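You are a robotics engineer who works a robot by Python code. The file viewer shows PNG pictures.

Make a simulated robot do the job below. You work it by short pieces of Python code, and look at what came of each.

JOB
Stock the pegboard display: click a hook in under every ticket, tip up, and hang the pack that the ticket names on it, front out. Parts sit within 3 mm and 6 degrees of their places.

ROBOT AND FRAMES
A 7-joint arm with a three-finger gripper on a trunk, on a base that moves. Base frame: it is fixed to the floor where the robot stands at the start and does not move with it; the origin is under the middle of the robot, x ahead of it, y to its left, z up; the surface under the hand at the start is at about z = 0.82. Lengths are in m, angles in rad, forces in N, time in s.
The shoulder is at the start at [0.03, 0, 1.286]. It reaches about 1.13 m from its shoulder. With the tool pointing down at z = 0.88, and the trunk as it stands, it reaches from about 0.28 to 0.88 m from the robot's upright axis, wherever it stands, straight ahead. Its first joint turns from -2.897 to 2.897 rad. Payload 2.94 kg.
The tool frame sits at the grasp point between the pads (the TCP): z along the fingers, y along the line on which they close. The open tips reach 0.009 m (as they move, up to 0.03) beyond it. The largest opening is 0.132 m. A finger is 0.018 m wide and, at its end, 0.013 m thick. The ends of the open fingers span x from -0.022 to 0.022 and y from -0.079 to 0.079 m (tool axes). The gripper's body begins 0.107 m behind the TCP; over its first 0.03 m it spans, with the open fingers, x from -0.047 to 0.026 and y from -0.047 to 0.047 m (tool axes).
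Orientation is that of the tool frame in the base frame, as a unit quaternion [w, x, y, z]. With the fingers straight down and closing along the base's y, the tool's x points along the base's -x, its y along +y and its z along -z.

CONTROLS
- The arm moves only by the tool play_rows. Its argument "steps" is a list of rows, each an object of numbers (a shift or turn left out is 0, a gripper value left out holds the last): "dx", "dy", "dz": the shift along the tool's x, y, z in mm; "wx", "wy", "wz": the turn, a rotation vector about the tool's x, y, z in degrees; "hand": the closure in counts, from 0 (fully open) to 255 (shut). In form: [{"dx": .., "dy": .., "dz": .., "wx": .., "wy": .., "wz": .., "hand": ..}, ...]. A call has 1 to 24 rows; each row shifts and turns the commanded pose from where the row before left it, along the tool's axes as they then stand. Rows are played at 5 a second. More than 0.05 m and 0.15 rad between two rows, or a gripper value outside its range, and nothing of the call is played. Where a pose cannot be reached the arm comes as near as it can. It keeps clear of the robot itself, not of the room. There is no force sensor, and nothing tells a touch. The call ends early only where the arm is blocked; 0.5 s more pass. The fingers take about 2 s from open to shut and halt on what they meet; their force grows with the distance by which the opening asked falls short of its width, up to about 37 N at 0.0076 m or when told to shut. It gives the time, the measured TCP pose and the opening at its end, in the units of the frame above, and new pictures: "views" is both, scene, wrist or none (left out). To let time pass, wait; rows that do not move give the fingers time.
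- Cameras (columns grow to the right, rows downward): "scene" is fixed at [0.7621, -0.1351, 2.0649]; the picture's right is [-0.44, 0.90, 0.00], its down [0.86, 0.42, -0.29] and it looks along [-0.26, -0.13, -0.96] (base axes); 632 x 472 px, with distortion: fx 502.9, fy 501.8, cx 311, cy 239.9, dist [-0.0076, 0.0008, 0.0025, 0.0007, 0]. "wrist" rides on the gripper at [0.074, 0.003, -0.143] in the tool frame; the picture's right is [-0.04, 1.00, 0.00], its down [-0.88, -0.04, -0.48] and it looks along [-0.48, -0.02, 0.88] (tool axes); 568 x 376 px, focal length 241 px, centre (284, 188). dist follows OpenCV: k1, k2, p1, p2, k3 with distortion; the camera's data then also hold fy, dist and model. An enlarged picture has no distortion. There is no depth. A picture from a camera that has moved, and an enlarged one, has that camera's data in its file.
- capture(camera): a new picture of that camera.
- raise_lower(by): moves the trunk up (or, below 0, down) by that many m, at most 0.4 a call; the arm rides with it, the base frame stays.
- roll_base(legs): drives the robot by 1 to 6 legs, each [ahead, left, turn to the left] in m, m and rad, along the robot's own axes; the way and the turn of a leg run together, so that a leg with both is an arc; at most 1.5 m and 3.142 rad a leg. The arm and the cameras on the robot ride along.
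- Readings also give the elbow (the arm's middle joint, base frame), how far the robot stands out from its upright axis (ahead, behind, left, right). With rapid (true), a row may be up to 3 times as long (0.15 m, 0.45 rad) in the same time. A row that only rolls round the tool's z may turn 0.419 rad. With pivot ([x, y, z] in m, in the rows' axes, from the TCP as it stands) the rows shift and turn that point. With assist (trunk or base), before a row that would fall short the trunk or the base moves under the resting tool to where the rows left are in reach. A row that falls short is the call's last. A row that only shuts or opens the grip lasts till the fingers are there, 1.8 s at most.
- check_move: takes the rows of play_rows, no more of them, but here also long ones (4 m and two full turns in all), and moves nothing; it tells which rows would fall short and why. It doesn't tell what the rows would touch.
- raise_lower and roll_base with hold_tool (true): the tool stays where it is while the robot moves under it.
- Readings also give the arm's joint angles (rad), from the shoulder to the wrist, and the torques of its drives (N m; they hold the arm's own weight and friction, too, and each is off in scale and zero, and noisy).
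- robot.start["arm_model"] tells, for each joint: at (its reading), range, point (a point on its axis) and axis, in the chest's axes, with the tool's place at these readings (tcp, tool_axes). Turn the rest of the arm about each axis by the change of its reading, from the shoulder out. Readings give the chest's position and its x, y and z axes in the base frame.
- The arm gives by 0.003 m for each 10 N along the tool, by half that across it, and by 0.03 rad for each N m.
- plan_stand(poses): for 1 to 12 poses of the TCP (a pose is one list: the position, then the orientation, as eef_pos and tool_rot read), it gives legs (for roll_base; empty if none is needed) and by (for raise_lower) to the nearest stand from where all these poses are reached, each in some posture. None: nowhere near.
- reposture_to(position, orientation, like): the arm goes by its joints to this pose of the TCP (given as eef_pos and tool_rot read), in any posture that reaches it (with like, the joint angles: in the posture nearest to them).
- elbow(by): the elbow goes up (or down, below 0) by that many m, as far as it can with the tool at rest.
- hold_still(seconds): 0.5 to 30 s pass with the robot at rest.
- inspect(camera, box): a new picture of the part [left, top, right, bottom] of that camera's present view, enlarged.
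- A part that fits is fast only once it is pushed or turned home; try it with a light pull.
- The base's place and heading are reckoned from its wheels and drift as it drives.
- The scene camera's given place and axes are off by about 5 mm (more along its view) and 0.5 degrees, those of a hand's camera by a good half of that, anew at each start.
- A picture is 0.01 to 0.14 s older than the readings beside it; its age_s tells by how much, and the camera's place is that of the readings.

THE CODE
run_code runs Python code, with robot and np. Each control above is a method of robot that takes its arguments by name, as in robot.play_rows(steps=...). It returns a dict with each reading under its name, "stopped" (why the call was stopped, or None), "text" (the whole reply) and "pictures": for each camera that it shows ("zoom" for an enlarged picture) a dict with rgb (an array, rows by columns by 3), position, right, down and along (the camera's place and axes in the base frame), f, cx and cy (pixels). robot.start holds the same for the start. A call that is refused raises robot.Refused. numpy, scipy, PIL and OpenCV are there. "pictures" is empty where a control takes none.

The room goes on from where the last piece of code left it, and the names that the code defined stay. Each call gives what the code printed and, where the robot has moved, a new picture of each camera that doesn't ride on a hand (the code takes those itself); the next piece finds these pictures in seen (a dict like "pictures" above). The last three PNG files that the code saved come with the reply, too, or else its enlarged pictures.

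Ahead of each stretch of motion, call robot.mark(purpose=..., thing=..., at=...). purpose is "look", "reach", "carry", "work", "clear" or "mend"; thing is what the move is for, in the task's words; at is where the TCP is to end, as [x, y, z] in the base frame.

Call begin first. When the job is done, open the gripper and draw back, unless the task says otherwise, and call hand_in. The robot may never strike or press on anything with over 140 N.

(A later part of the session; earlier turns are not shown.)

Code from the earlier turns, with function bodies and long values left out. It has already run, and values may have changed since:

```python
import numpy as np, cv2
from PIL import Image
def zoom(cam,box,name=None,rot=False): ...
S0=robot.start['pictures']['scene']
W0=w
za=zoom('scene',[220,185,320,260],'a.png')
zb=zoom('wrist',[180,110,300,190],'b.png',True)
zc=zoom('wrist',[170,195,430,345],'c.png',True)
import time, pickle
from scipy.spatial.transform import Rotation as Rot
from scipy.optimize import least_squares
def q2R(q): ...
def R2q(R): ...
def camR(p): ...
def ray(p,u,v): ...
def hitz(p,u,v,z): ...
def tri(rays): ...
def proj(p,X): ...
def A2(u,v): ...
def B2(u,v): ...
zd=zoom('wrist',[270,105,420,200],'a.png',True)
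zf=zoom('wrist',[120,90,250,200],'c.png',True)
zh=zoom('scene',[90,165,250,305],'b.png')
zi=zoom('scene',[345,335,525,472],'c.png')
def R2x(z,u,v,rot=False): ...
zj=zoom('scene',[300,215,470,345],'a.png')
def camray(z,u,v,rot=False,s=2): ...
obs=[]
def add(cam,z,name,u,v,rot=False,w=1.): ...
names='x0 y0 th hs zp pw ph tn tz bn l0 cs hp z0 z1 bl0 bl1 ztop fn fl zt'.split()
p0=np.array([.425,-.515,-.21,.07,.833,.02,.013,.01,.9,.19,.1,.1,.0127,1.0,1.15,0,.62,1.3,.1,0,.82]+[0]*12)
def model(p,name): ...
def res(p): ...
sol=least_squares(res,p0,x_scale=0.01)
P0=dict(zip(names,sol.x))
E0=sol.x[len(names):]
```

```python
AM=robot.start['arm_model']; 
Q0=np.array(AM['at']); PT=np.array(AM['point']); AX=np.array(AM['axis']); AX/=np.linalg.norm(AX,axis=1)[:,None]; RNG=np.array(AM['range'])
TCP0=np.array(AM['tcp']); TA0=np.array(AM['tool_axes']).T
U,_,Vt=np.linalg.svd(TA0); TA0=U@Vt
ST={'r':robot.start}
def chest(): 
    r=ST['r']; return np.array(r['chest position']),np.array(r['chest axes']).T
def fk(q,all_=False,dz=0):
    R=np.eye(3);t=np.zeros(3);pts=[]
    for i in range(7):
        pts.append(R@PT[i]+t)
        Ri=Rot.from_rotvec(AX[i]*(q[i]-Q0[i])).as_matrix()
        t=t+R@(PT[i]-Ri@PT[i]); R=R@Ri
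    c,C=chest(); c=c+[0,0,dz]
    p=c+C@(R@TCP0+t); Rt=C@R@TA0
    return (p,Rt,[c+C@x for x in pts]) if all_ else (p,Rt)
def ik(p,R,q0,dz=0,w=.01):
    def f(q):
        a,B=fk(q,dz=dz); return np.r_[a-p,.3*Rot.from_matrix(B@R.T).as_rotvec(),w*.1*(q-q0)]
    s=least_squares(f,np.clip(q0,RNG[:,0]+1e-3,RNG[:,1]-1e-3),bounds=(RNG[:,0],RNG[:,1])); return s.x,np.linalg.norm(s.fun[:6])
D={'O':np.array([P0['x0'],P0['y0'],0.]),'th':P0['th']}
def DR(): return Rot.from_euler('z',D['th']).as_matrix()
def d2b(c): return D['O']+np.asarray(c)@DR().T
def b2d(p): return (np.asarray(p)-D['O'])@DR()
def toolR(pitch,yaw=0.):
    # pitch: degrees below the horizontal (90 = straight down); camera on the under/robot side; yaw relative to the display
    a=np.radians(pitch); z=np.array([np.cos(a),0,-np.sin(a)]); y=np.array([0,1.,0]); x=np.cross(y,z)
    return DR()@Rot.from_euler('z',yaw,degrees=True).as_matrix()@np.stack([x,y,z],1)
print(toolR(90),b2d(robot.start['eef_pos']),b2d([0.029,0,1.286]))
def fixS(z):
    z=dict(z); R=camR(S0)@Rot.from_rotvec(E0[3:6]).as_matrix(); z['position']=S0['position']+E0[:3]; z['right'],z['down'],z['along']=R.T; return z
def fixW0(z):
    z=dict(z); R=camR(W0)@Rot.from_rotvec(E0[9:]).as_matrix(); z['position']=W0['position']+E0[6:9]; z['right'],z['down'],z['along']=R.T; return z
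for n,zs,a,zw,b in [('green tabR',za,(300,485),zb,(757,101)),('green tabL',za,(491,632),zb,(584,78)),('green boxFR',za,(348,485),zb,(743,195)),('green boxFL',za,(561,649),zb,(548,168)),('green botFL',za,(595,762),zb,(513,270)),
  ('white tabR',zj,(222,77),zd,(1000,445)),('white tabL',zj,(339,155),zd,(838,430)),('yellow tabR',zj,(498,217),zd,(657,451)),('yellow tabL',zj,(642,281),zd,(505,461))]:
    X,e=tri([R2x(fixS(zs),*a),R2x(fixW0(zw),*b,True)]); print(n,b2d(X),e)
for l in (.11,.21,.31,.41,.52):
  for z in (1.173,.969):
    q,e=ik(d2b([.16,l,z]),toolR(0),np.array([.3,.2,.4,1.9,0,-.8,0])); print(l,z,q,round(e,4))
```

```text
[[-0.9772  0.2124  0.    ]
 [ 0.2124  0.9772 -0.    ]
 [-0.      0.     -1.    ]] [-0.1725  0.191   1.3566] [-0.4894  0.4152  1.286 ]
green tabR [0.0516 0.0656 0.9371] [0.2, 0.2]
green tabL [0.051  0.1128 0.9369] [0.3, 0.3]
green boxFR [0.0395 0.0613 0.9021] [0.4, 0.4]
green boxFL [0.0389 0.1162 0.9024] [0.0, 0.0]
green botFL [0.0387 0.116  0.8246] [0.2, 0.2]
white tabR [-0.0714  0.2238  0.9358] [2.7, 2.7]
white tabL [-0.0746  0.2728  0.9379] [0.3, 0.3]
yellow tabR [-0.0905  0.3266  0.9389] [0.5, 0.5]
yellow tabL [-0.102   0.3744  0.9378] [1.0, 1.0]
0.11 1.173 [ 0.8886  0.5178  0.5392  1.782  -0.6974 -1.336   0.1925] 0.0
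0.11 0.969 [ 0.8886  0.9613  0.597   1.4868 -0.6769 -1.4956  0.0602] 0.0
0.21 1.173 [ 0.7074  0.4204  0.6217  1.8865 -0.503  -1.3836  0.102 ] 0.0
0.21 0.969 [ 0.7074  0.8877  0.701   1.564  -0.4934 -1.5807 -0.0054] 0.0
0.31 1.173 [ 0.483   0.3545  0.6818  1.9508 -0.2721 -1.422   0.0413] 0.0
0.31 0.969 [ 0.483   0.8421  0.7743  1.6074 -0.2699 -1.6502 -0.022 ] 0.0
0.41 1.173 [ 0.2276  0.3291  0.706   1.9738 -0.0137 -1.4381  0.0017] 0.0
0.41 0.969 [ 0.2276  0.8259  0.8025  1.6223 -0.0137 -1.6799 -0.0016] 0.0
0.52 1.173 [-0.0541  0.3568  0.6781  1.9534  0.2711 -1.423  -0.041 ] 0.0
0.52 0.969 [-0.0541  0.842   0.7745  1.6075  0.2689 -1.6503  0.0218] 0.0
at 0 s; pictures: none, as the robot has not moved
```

```python
from scipy.spatial.transform import Slerp
from scipy.interpolate import PchipInterpolator, CubicSpline
import os
def mosaic(s=4,box=(0,0,568,376),cam='wrist'):
    # stitch enlarged tiles into one picture with focal length s*f
    p0=robot.capture(camera=cam)['pictures'][cam]; H0,W0_=p0['rgb'].shape[:2]
    x0,y0,x1,y1=box; tw,th=W0_/s,H0/s
    nx=int(np.ceil((x1-x0)/(tw-3)-1e-6)); ny=int(np.ceil((y1-y0)/(th-3)-1e-6))
    F=p0['f']*s; cx=(p0['cx']-x0)*s; cy=(p0['cy']-y0)*s; W,H=int((x1-x0)*s),int((y1-y0)*s)
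    acc=np.zeros((H,W,3),np.float32); wt=np.zeros((H,W),np.float32)
    for a in (np.linspace(x0,x1-tw,nx) if nx>1 else [min(x0,W0_-tw)]):
        for b in (np.linspace(y0,y1-th,ny) if ny>1 else [min(y0,H0-th)]):
            z=robot.inspect(camera=cam,box=[int(a),int(b),int(a+tw+.999),int(b+th+.999)])['pictures']['zoom']
            k=F/z['f']; M=np.array([[k,0,cx-k*z['cx']],[0,k,cy-k*z['cy']]])
            h,w_=z['rgb'].shape[:2]; m=np.minimum.outer(np.minimum(np.arange(h)+1,np.arange(h)[::-1]+1),np.minimum(np.arange(w_)+1,np.arange(w_)[::-1]+1)).astype(np.float32).clip(0,8)
            mw=cv2.warpAffine(m,M,(W,H)); acc+=cv2.warpAffine(z['rgb'].astype(np.float32),M,(W,H),flags=cv2.INTER_CUBIC,borderMode=cv2.BORDER_REPLICATE)*mw[...,None]; wt+=mw
    out=dict(z); out.update(rgb=(acc/np.maximum(wt,1e-6)[...,None]).clip(0,255).astype(np.uint8),f=F,cx=cx,cy=cy)
    r=ST['r']; out['tp']=np.array(r['eef_pos']); out['tR']=q2R(r['tool_rot']); out['gw']=r['grip_width']
    return out
def show(img,name,rot=True,maxw=1500):
    im=Image.fromarray(img if isinstance(img,np.ndarray) else img['rgb'])
    if rot: im=im.rotate(180)
    if im.width>maxw: im=im.resize((maxw,int(im.height*maxw/im.width)),Image.LANCZOS)
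    im.save(name)
t=time.time(); V={}; V['start']=mosaic(4); print(time.time()-t)
show(V['start'],'a.png')
CMD={'p':np.array(robot.start['eef_pos']),'R':q2R(robot.start['tool_rot']),'hand':0}
def rows_from(poses,p=None,R=None):
    p=CMD['p'] if p is None else p; R=CMD['R'] if R is None else R; rows=[]
    for x in poses:
        d=R.T@(x[0]-p)*1000; w=Rot.from_matrix(R.T@x[1]).as_rotvec(degrees=True)
        row=dict(dx=float(d[0]),dy=float(d[1]),dz=float(d[2]),wx=float(w[0]),wy=float(w[1]),wz=float(w[2]))
        if len(x)>2 and x[2] is not None: row['hand']=int(round(x[2]))
        rows.append(row); p,R=x[0],x[1]
    return rows
def path(wps,v=.04,wv=.13,ease=True,p=None,R=None):
    # smooth path through waypoints (p,R); v, wv: largest step a row
    P=[CMD['p'] if p is None else p]+[np.asarray(w[0],float) for w in wps]; Rs=[CMD['R'] if R is None else R]+[w[1] for w in wps]
    s=[0]
    for i in range(1,len(P)): s.append(s[-1]+max(np.linalg.norm(P[i]-P[i-1])/v,Rot.from_matrix(Rs[i-1].T@Rs[i]).magnitude()/wv,1e-3))
    s=np.array(s); Pd=b2d(np.array(P)); fp=PchipInterpolator(s,Pd); rv=np.array([Rot.from_matrix(Rs[0].T@r).as_rotvec() for r in Rs]); fr=PchipInterpolator(s,rv)
    ss=np.linspace(0,s[-1],400); pp=d2b(fp(ss)); rr=Rot.from_rotvec(fr(ss))
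    c=np.r_[0,np.cumsum(np.maximum(np.linalg.norm(np.diff(pp,axis=0),axis=1)/v,(rr[:-1].inv()*rr[1:]).magnitude()/wv)+1e-9)]
    L=c[-1]; n=max(1,int(np.ceil(L+(1.2 if ease and L>1 else 0))))
    w=np.ones(n)
    if ease and n>2: w[0]=.5; w[-1]=.3
    u=np.interp(np.cumsum(w)/w.sum()*L,c,ss)
    return [[d2b(fp(x)),Rs[0]@Rot.from_rotvec(fr(x)).as_matrix(),None] for x in u]
def status(r):
    ST['r']=r; p=np.array(r['eef_pos']); R=q2R(r['tool_rot'])
    print('t',r['time'],'stopped',r['stopped'],'tcp(d)',b2d(p),'err tool mm',(CMD['R'].T@(p-CMD['p'])*1000).round(1),'rot deg',Rot.from_matrix(CMD['R'].T@R).as_rotvec(degrees=True).round(2),'grip',r['grip_width'])
    print('   q',r['joint angles'],'tau',r['joint torques'])
def play(poses,hand=None,at=0):
    poses=[list(x) for x in poses]
    if hand is not None: poses[at][2]=hand
    for i in range(0,len(poses),24):
        part=poses[i:i+24]; r=robot.play_rows(steps=rows_from(part))
        CMD['p'],CMD['R']=np.array(part[-1][0]),np.array(part[-1][1])
        for x in part:
            if x[2] is not None: CMD['hand']=x[2]
        status(r)
        if r['stopped'] or 'short' in r['text']: print(r['text']); raise RuntimeError('stopped')
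    return r
def check(poses):
    r=robot.check_move(steps=rows_from(poses[:24])); print(r['text'])
tgt=d2b([0,5*P0['hs'],1.0]); ps=path([(tgt,toolR(90))]); print(len(ps)); check(ps)
```

```text
46.977009296417236
12
every row is in reach
at 0 s; pictures: scene, a.png
```

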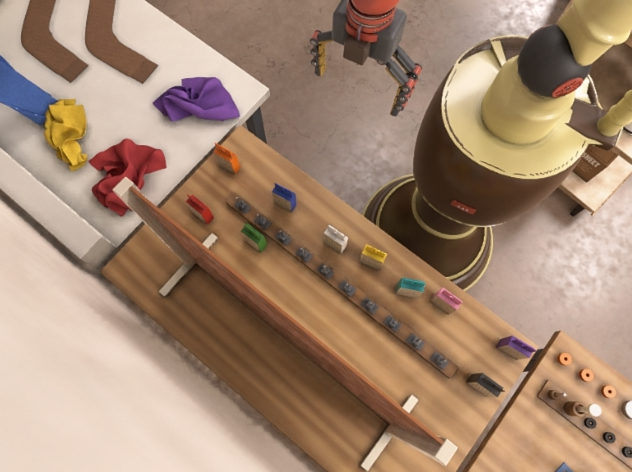

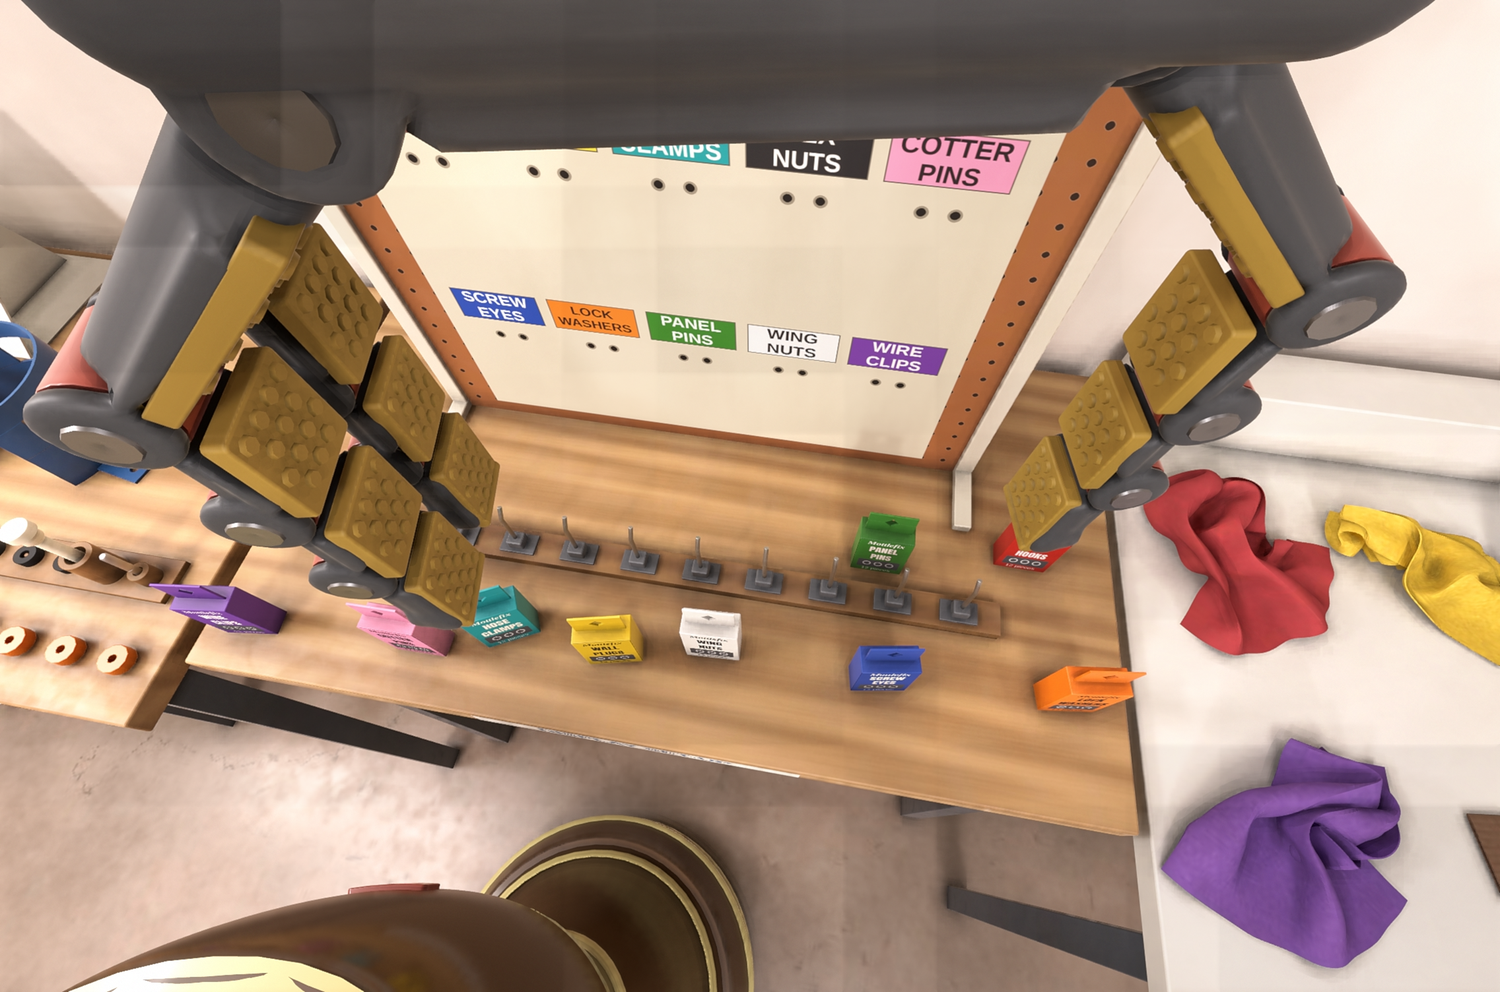

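```python
z=zoom('wrist',[290,65,385,128])
def warp_plane(z,o,ex,ey,w,h,res):
    src=proj(z,np.array([o,o+ex*w,o+ex*w+ey*h,o+ey*h])).astype(np.float32)
    dst=np.array([[0,0],[w,0],[w,h],[0,h]],np.float32)/res
    return cv2.warpPerspective(z['rgb'],cv2.getPerspectiveTransform(src,dst.astype(np.float32)),(int(w/res),int(h/res)),flags=cv2.INTER_CUBIC)
show(z,'b.png')
zz=fixW0(z)
im=z['rgb'][::-1,::-1]
# shear and stretch the edge
M=np.array([[2.5,0,0],[-0.178*14,14,-1300.]]); Image.fromarray(cv2.warpAffine(im,M,(1420,900),flags=cv2.INTER_CUBIC)).save('a.png')
```

```text
at 0 s; pictures: b.png, a.png
```

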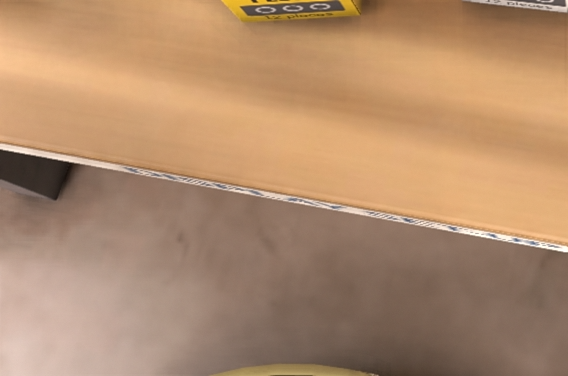

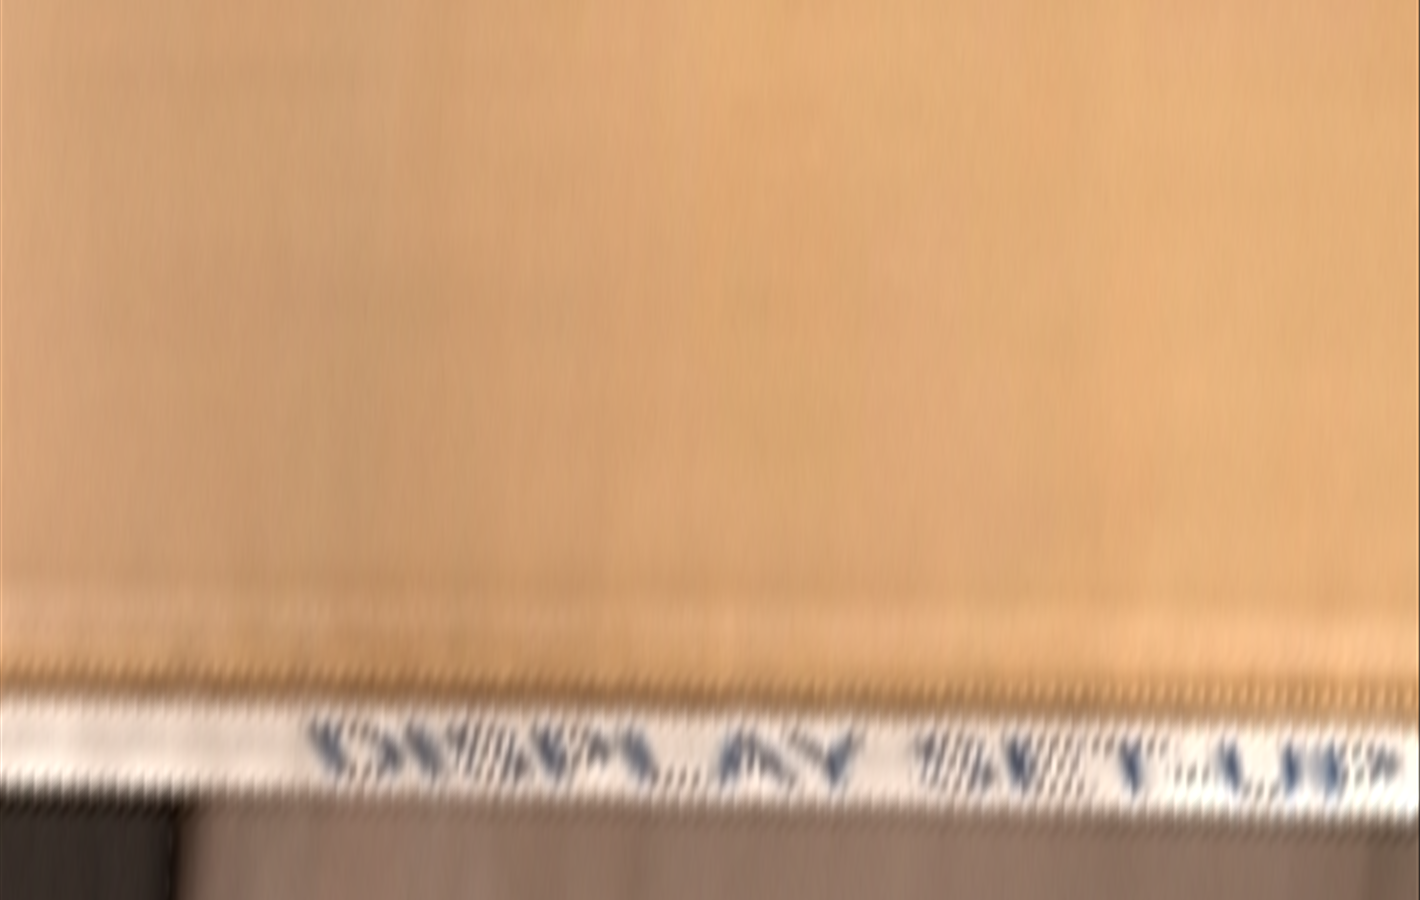

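```python
robot.mark(purpose='reach',thing='hook',at=[float(x) for x in d2b([0,5*P0['hs'],.872])])
tgt=d2b([0,5*P0['hs'],.965]); ps=path([(d2b([-.02,5*P0['hs']-.015,1.07]),toolR(90)),(tgt,toolR(90))])
r=play(ps,hand=170); print(r['text'])
V['h5']=mosaic(4); show(V['h5'],'a.png')
z=zoom('scene',[250,150,450,340],'b.png')
```

```text
t 3.8 stopped None tcp(d) [0.     0.3495 0.9667] err tool mm [-0.   2.  -1.7] rot deg [-0.01 -0.11  0.02] grip 0.0439
   q [0.351, 0.295, 0.672, 1.733, 0.005, 0.436, -0.141] tau [-0.38, -25.32, -20.54, -6.64, 0.14, -0.11, 0.04]
time: 3.8
eef_pos: [0.4933, -0.1682, 0.9667]
tool_rot: [0.001, 0.107, 0.994, 0.0]
grip_width: 0.0439
joint angles: [0.351, 0.295, 0.672, 1.733, 0.005, 0.436, -0.141]
joint torques: [-0.38, -25.32, -20.54, -6.64, 0.14, -0.11, 0.04]
elbow: [0.2873, -0.0955, 1.5909]
joints allow a turn about the tool's z of: [3.142, -2.793]
trunk travel left (down, up): [-0.35, 0.19]
robot x, y, heading: [0.0006, -0.0019, 0.005]
stands out: [0.555, 0.27, 0.27, 0.27]
chest position: [0.007, -0.0002, 1.2841]
chest axes: [[1.0, 0.0, -0.0041], [0.0, 1.0, 0.0004], [0.0041, -0.0004, 1.0]]
at 4 s; pictures: scene, a.png, b.png
```

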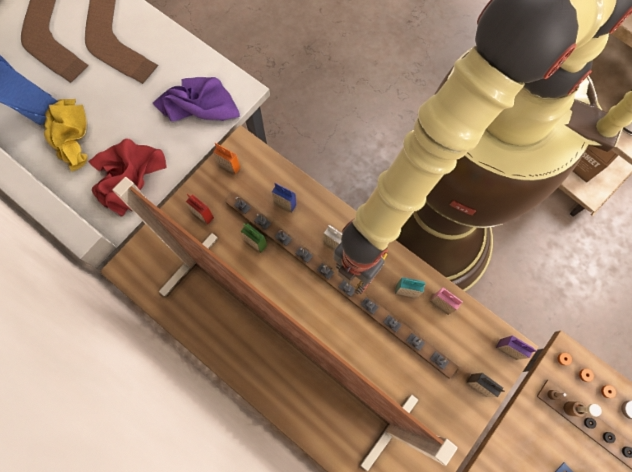

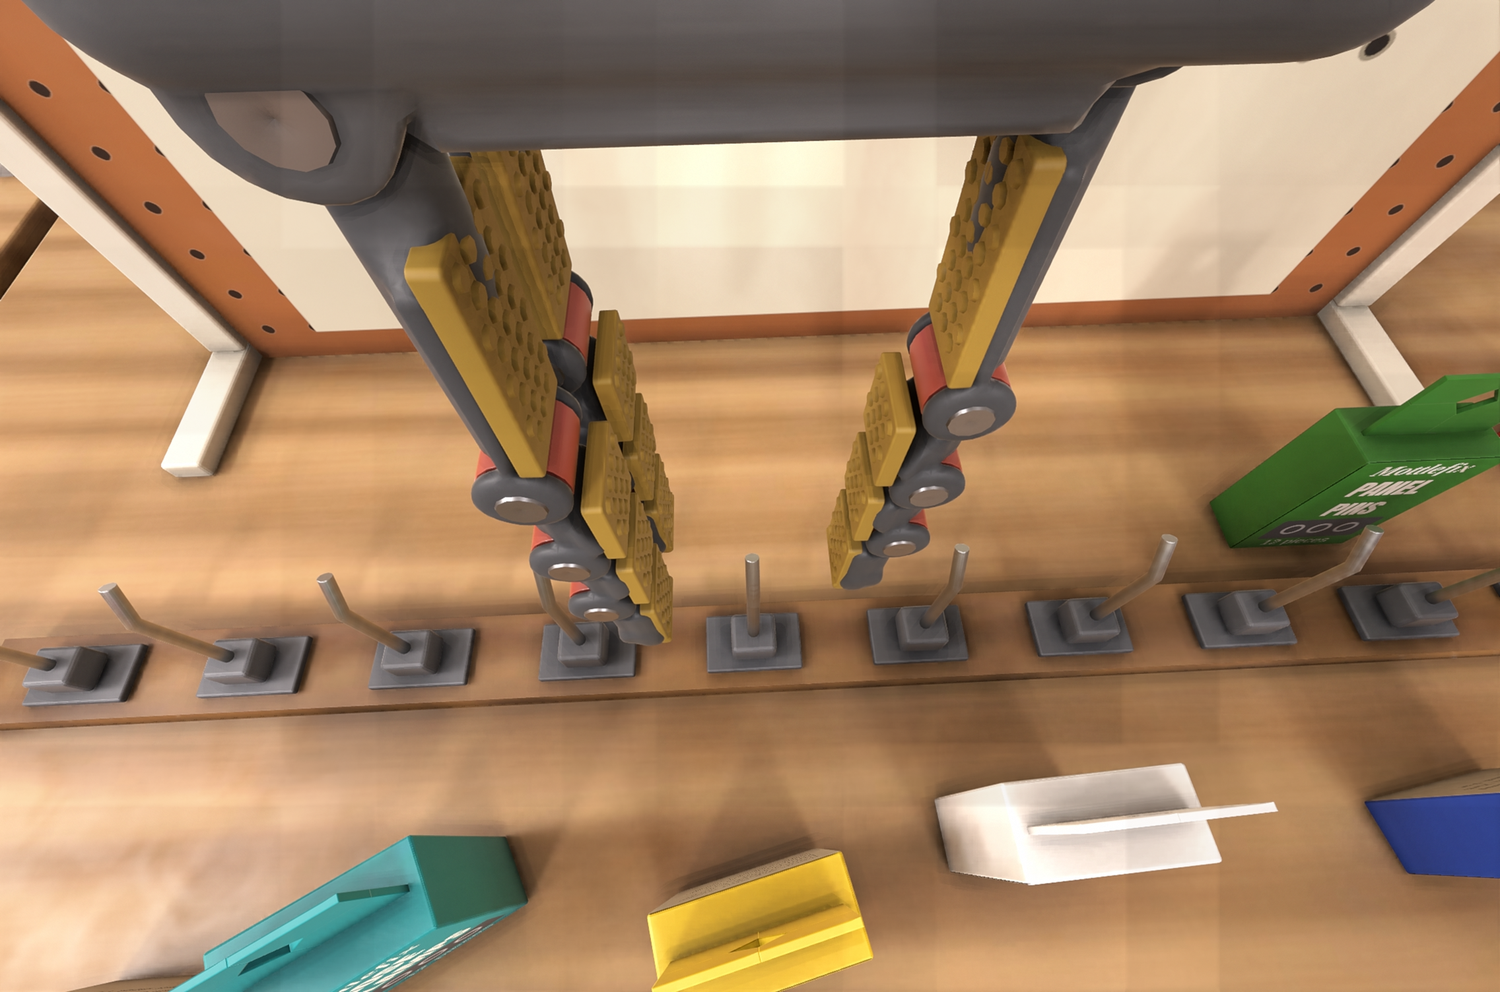

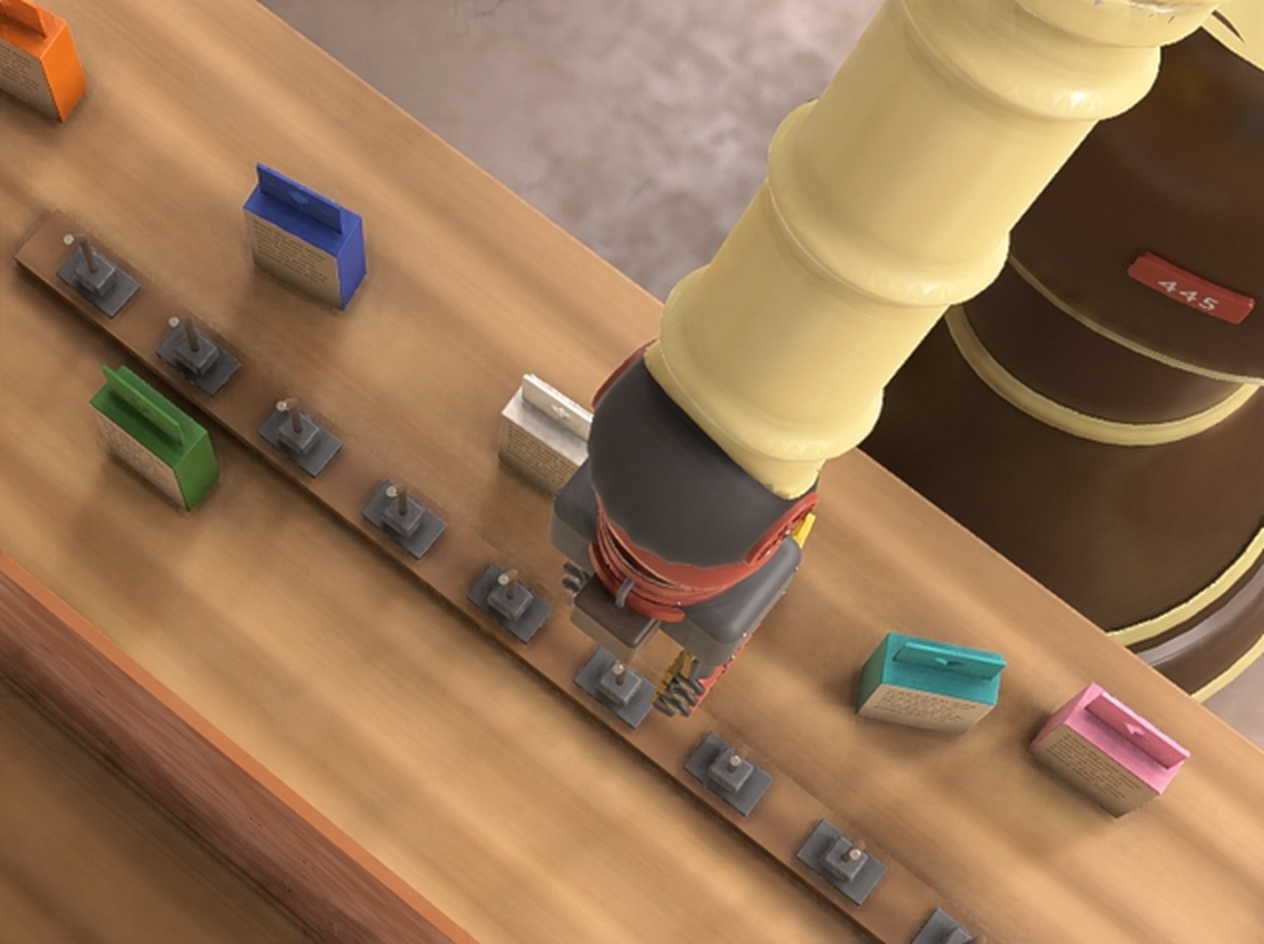

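```python
def crop(v,box,name,k=None,grid=50,pts=None,segs=None):
    # box in the 180-degree rotated picture; grid labelled in those pixels
    im=np.ascontiguousarray(v['rgb'][::-1,::-1]); x0,y0,x1,y1=[int(b) for b in box]
    x0,y0=max(x0,0),max(y0,0); x1,y1=min(x1,im.shape[1]),min(y1,im.shape[0])
    k=k or min(1400/(x1-x0),1000/(y1-y0))
    M=np.array([[k,0,-k*x0],[0,k,-k*y0]]); c=cv2.warpAffine(im,M,(int((x1-x0)*k),int((y1-y0)*k)),flags=cv2.INTER_CUBIC)
    H,W=im.shape[:2]
    def T(p): return (int(round(((W-1-p[0])-x0)*k*16)),int(round(((H-1-p[1])-y0)*k*16)))
    if grid:
        for x in range(-(-x0//grid)*grid,x1,grid): cv2.line(c,(int((x-x0)*k),0),(int((x-x0)*k),8),(0,255,255),1); cv2.putText(c,str(x),(int((x-x0)*k)+2,20),0,.4,(0,255,255),1)
        for y in range(-(-y0//grid)*grid,y1,grid): cv2.line(c,(0,int((y-y0)*k)),(8,int((y-y0)*k)),(0,255,255),1); cv2.putText(c,str(y),(10,int((y-y0)*k)+4),0,.4,(0,255,255),1)
    if segs is not None:
        for a,b in segs: cv2.line(c,T(a),T(b),(0,255,0),1,cv2.LINE_AA,4)
    if pts is not None:
        for p in pts: cv2.circle(c,T(p),32,(255,0,0),-1,cv2.LINE_AA,4)
    Image.fromarray(c).save(name); CR[name]=(v,x0,y0,k)
    return (v,x0,y0,k)
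CR={}
def cpx(c,u,w):
    v,x0,y0,k=c; H,W=v['rgb'].shape[:2]; return np.array([W-1-(x0+u/k),H-1-(y0+w/k)])
V['h5z']=mosaic(6,(205,112,385,190))
c1=crop(V['h5z'],(0,0,1080,468),'a.png',k=1.4,grid=0)
c2=crop(V['h5z'],(440,100,760,440),'b.png',k=3,grid=0)
c3=crop(V['h5'],(0,800,900,1150),'c.png',k=1.6,grid=0)
```

```text
Traceback (most recent call last):
  File "code11", line 24, in <module>
    c2=crop(V['h5z'],(440,100,760,440),'b.png',k=3,grid=0)
  File "code11", line 7, in crop
    M=np.array([[k,0,-k*x0],[0,k,-k*y0]]); c=cv2.warpAffine(im,M,(int((x1-x0)*k),int((y1-y0)*k)),flags=cv2.INTER_CUBIC)
                                             ~~~~~~~~~~~~~~^^^^^^^^^^^^^^^^^^^^^^^^^^^^^^^^^^^^^^^^^^^^^^^^^^^^^^^^^^^^
cv2.error: OpenCV(4.12.0) /io/opencv/modules/imgproc/src/imgwarp.cpp:2729: error: (-215:Assertion failed) (M0.type() == CV_32F || M0.type() == CV_64F) && M0.rows == 2 && M0.cols == 3 in function 'warpAffine'
at 4 s; pictures: a.png
```

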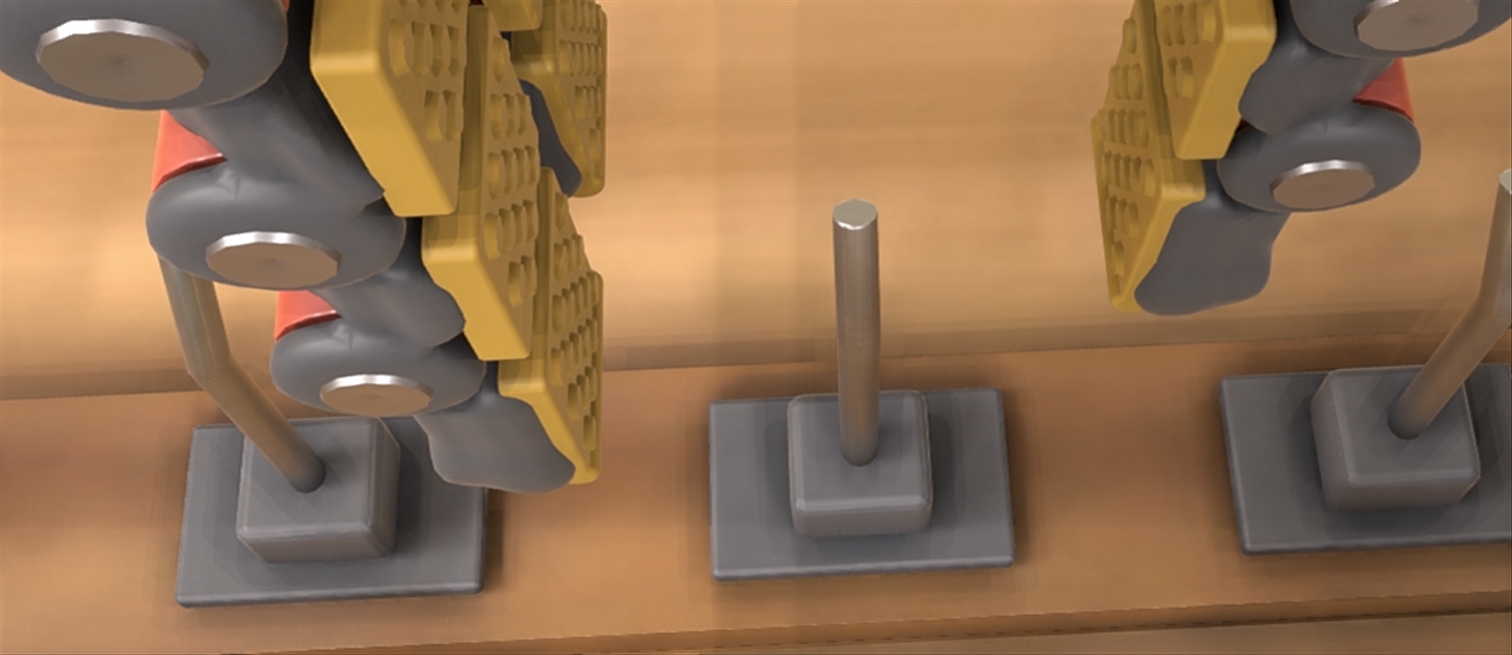

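```python
_crop=crop
def crop(v,box,name,k=None,grid=0,pts=None,segs=None): return _crop(v,box,name,None if k is None else float(k),grid,pts,segs)
for n in ('start','h5'):
    v=V[n]; print(v['tR'].T@(v['position']-v['tp']), (v['tR'].T@camR(v)).T.ravel())
def blobs(v,amin=8,amax=6000,thr=.55):
    g=v['rgb'].astype(np.float32).max(2); s=v['f']/964
    bg=cv2.morphologyEx(g,cv2.MORPH_CLOSE,cv2.getStructuringElement(cv2.MORPH_ELLIPSE,(int(61*s)|1,int(61*s)|1)))
    m=((g<thr*bg)&(bg>90)).astype(np.uint8); out=[]
    cs,_=cv2.findContours(m,cv2.RETR_LIST,cv2.CHAIN_APPROX_NONE)
    for c in cs:
        a=cv2.contourArea(c)
        if a<amin or a>amax*s*s or len(c)<6: continue
        (x,y),(A,B),ang=cv2.fitEllipse(c)
        if abs(a/(np.pi*A*B/4)-1)>.07 or max(A,B)>4*min(A,B): continue
        r=int(max(A,B)/2+3); xi,yi=int(round(x)),int(round(y))
        if xi-r<0 or yi-r<0 or xi+r>=g.shape[1] or yi+r>=g.shape[0]: continue
        mk=np.zeros((2*r+1,2*r+1),np.uint8); cv2.drawContours(mk,[c-[xi-r,yi-r]],-1,1,-1)
        sub=(g/bg)[yi-r:yi+r+1,xi-r:xi+r+1]
        if sub[r,r]>thr: continue
        mk=cv2.dilate(mk,np.ones((3,3),np.uint8)); w=np.clip((thr+.1-sub)/.2,0,1)*mk
        yy,xx=np.mgrid[-r:r+1,-r:r+1]; out.append((xi+(w*xx).sum()/w.sum(),yi+(w*yy).sum()/w.sum(),min(A,B),max(A,B)))
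    return np.array(out)
def hitn(v,u,w,n):
    o,d=ray(v,u,w); o=b2d(o); d=d@DR(); return o+d*(n-o[0])/d[0]
for n,v in (('start',fixW0(V['start'])),('h5',V['h5'])):
    B=blobs(v); V[n]['blobs']=B
    X=np.array([hitn(v,b[0],b[1],P0['bn']) for b in B]); ok=(X[:,2]>.83)&(X[:,2]<1.3)&(X[:,1]>0)&(X[:,1]<.64)&((X[:,1]<.04)|(X[:,1]>.58))
    print(n); print(np.c_[X,B][ok][np.lexsort((X[ok,2],X[ok,1]>.3))])
c2=crop(V['h5z'],(440,100,760,440),'b.png',k=3)
c3=crop(V['h5'],(0,800,900,1150),'c.png',k=1.6)
c4=crop(V['h5'],(1300,750,2272,1050),'a.png',k=1.5)
```

```text
[ 0.0726  0.0032 -0.1422] [-0.0454  0.999   0.0015 -0.8784 -0.0393 -0.4764 -0.4758 -0.0229  0.8792]
[ 0.0727  0.0031 -0.1434] [-0.0431  0.9991 -0.0018 -0.8788 -0.0387 -0.4756 -0.4752 -0.019   0.8797]
start
[[   0.1856    0.0218    1.0202  769.3537  953.9707    4.2437    7.4576]
 [   0.1856    0.0218    1.0457  755.5454  981.6781    4.6434    7.6221]
 [   0.1856    0.0218    1.071   740.6787 1011.4085    4.9218    8.6511]
 [   0.1856    0.0219    1.0965  724.4406 1043.8405    5.948     9.568 ]
 [   0.1856    0.0219    1.1219  706.7917 1079.0257    5.8752   10.1702]
 [   0.1856    0.0219    1.1472  687.6952 1117.1495    6.7908   10.5408]
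 [   0.1856    0.0219    1.1725  666.7114 1159.0202    7.1194   11.4301]
 [   0.1856    0.0219    1.198   643.5807 1205.2365    8.2683   13.0144]
 [   0.1856    0.0219    1.2234  618.0028 1256.4075    8.9037   13.8528]
 [   0.1856    0.022     1.2487  589.7847 1312.8056    9.5421   15.3292]
 [   0.1856    0.6049    1.0713 1684.0571 1123.8563    4.5505    9.58  ]
 [   0.1856    0.6048    1.0968 1705.3319 1157.9997    4.5053    9.9366]]
Traceback (most recent call last):
  File "code12", line 27, in <module>
    B=blobs(v); V[n]['blobs']=B
  File "code12", line 15, in blobs
    if abs(a/(np.pi*A*B/4)-1)>.07 or max(A,B)>4*min(A,B): continue
           ~^^~~~~~~~~~~~~
ZeroDivisionError: float division by zero
at 4 s; pictures: none, as the robot has not moved
```

```python
def blobs(v,amin=8,amax=6000,thr=.55):
    g=v['rgb'].astype(np.float32).max(2); s=v['f']/964
    bg=cv2.morphologyEx(g,cv2.MORPH_CLOSE,cv2.getStructuringElement(cv2.MORPH_RECT,(int(61*s)|1,int(61*s)|1)))+1e-3
    m=((g<thr*bg)&(bg>90)).astype(np.uint8); out=[]
    cs,_=cv2.findContours(m,cv2.RETR_LIST,cv2.CHAIN_APPROX_NONE)
    for c in cs:
        a=cv2.contourArea(c)
        if a<amin or a>amax*s*s or len(c)<6: continue
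        (x,y),(A,B),ang=cv2.fitEllipse(c)
        if not A*B>1 or abs(a/(np.pi*A*B/4)-1)>.07 or max(A,B)>4*min(A,B): continue
        r=int(max(A,B)/2+3); xi,yi=int(round(x)),int(round(y))
        if xi-r<0 or yi-r<0 or xi+r>=g.shape[1] or yi+r>=g.shape[0]: continue
        mk=np.zeros((2*r+1,2*r+1),np.uint8); cv2.drawContours(mk,[c-[xi-r,yi-r]],-1,1,-1)
        sub=(g/bg)[yi-r:yi+r+1,xi-r:xi+r+1]
        if sub[r,r]>thr: continue
        mk=cv2.dilate(mk,np.ones((3,3),np.uint8)); w=np.clip((thr+.1-sub)/.2,0,1)*mk
        yy,xx=np.mgrid[-r:r+1,-r:r+1]; out.append((xi+(w*xx).sum()/w.sum(),yi+(w*yy).sum()/w.sum(),min(A,B),max(A,B)))
    return np.array(out).reshape(-1,4)
for n,v in (('start',fixW0(V['start'])),('h5',V['h5'])):
    B=blobs(v); V[n]['blobs']=B
    X=np.array([hitn(v,b[0],b[1],P0['bn']) for b in B]); ok=(X[:,2]>.83)&(X[:,2]<1.3)&(X[:,1]>0)&(X[:,1]<.64)
    print(n); print(np.c_[X,B][ok][np.lexsort((X[ok,2],X[ok,1].round(2)))][:,1:])
c2=crop(V['h5z'],(440,100,760,440),'b.png',k=3)
c3=crop(V['h5'],(0,800,900,1150),'c.png',k=1.6)
c4=crop(V['h5'],(1300,750,2272,1050),'a.png',k=1.5)
```

```text
start
[[   0.0217    0.9185  815.7845  861.2       4.1934    7.3304]
 [   0.0218    0.9947  782.276   928.2241    4.8056    8.3073]
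 [   0.0218    1.0202  769.3717  953.9413    5.4673    8.8934]
 [   0.0218    1.0457  755.5603  981.6119    5.2832    9.4005]
 [   0.0218    1.071   740.6407 1011.4014    5.885     9.4796]
 [   0.0218    1.0964  724.4628 1043.737     6.7214   10.4614]
 [   0.0219    1.1219  706.7908 1079.0171    5.8752   10.1702]
 [   0.0219    1.1472  687.6872 1117.1538    6.7908   10.5408]
 [   0.0219    1.1725  666.7078 1159.0219    7.1194   11.4301]
 [   0.0219    1.198   643.5807 1205.2365    8.2683   13.0144]
 [   0.0219    1.2234  618.0043 1256.4008    8.9037   13.8528]
 [   0.022     1.2487  589.7854 1312.8037    9.5421   15.3292]
 [   0.0978    0.9694  907.9068  919.0305    6.385    10.4355]
 [   0.0979    1.1727  824.6514 1176.0682   11.8789   15.6639]
 [   0.1233    0.9695  945.442   923.9344    6.3609    9.8388]
 [   0.1234    1.1728  876.5227 1181.6122   11.6497   15.0611]
 [   0.1994    0.9695 1056.2651  938.1514    6.2149   10.2125]
 [   0.1994    1.1728 1029.079  1197.8088   12.1875   14.0152]
 [   0.2247    0.9696 1092.5949  942.899     6.335     9.7412]
 [   0.2246    1.1728 1078.8275 1203.0389   11.9824   13.6139]
 [   0.3007    0.9696 1200.5981  956.7823    6.5718    9.9418]
 [   0.3007    1.1729 1226.2567 1218.7638   11.1262   14.1809]
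 [   0.326     0.9695 1236.0696  961.2827    6.1226   10.3264]
 [   0.3259    1.1729 1274.3673 1223.8705   10.8541   14.566 ]
 [   0.4022    0.9696 1341.4709  974.9248    5.5875    9.8276]
 [   0.4019    1.1729 1416.7593 1238.9405    9.8184   14.9417]
 [   0.4274    0.9696 1375.9695  979.3245    5.5386   10.1046]
 [   0.4272    1.1729 1463.2844 1243.8887    9.4862   15.0513]
 [   0.5035    0.9696 1478.791   992.5903    5.1435   10.5788]
 [   0.5032    1.1729 1601.0373 1258.4189    8.4267   15.9836]
 [   0.5289    0.9697 1512.7397  996.9877    5.1976   10.9479]
 [   0.5286    1.1729 1646.2674 1263.2543    8.4532   16.331 ]
 [   0.6049    1.0713 1684.079  1123.8743    4.5505    9.58  ]
 [   0.6049    1.0968 1705.3802 1157.9995    4.6852   11.4434]]
h5
[[   0.024     0.8514  277.9944 1066.7738    6.3387   19.0669]
 [   0.0241    0.8766  221.5272 1122.2944    6.9934   21.0085]
 [   0.0242    0.9018  157.2553 1185.5199    7.5744   23.7271]
 [   0.0243    0.9271   82.7263 1258.8047    8.9047   28.4869]
 [   0.0998    0.9767  186.3204 1433.5469   17.9989   45.0477]
 [   0.6064    0.8468 1864.9166 1004.141     7.4948   18.9289]
 [   0.6065    0.8724 1915.3639 1057.2576    8.1202   20.5253]
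 [   0.6067    0.8977 1972.8151 1117.6661    9.207    23.0626]
 [   0.6068    0.9232 2039.9163 1188.3056   10.8003   27.4458]
 [   0.607     0.9487 2118.4052 1270.8935   11.9055   30.115 ]
 [   0.6071    0.974  2211.137  1368.5185   13.7161   35.4799]]
at 4 s; pictures: b.png, c.png, a.png
```

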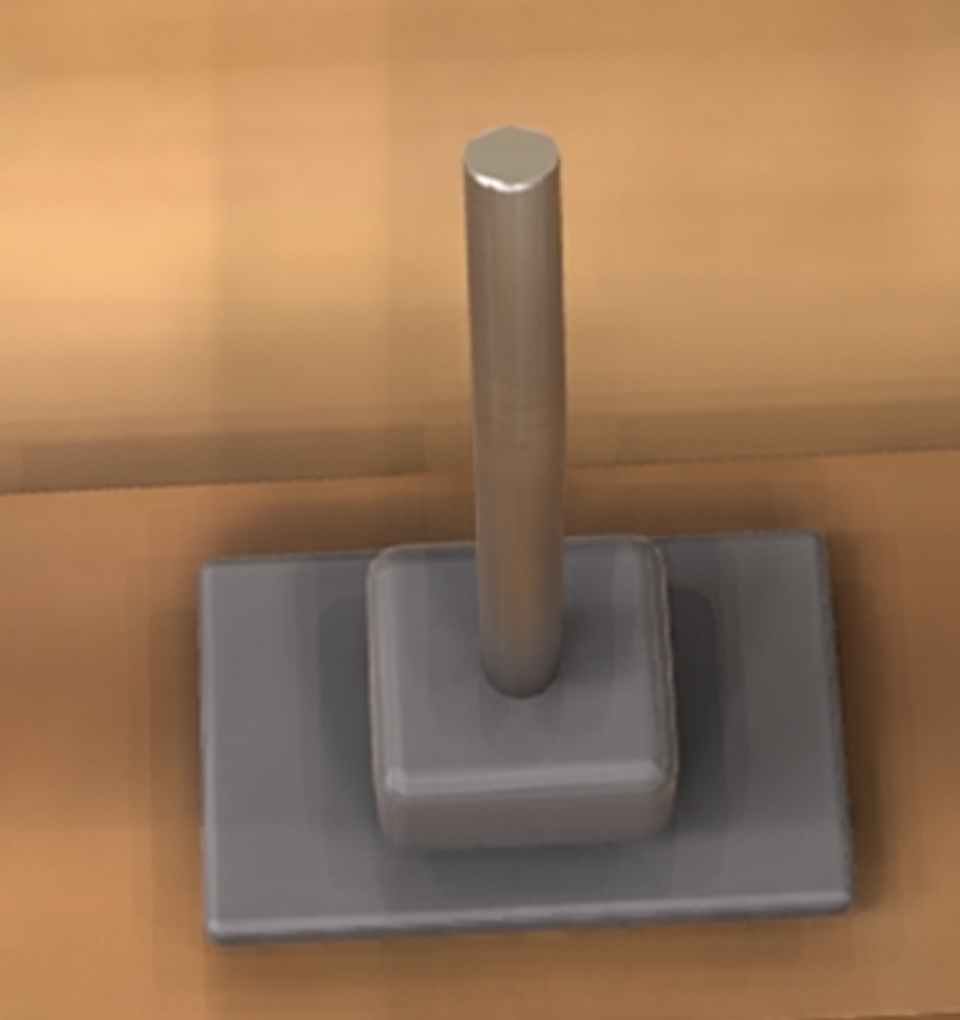

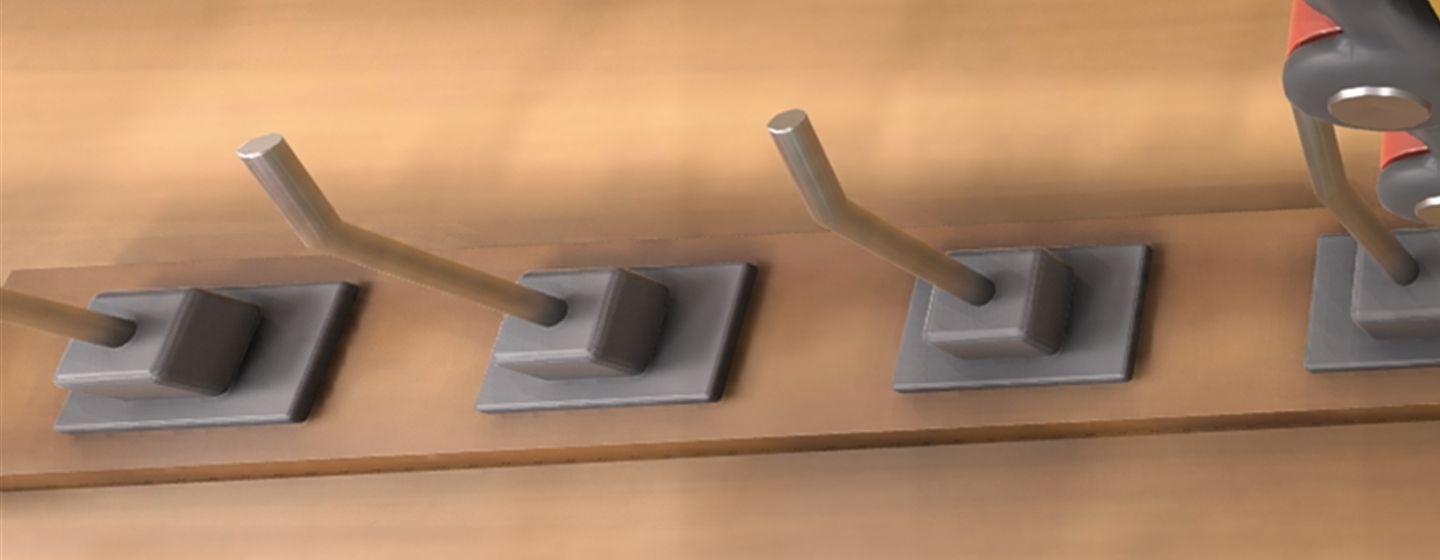

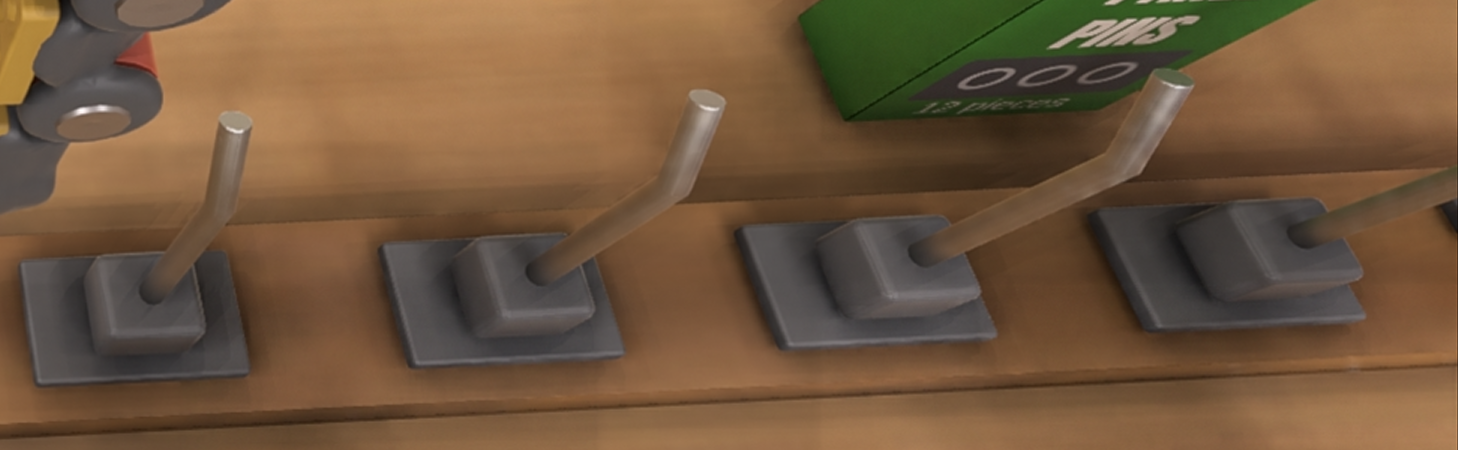

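```python
def multi(items,name):
    ims=[];out=[];x=0
    for v,box,k in items:
        c=crop(v,box,'/tmp/t.png',k=k); im=np.array(Image.open('/tmp/t.png')); out.append((c[0],c[1]-x/c[3],c[2],c[3])); ims.append(im); x+=im.shape[1]
    H=max(i.shape[0] for i in ims); Image.fromarray(np.hstack([np.pad(i,((0,H-i.shape[0]),(0,0),(0,0))) for i in ims])).save(name); return out
f1=multi([(V['h5'],(930,700,1060,1000),3.2),(V['h5'],(1230,700,1360,1000),3.2)],'a.png')
f2=multi([(V['start'],(600,610,790,970),2.7),(V['start'],(1490,610,1680,970),2.7)],'b.png')
```

```text
at 4 s; pictures: a.png, t.png, b.png
```

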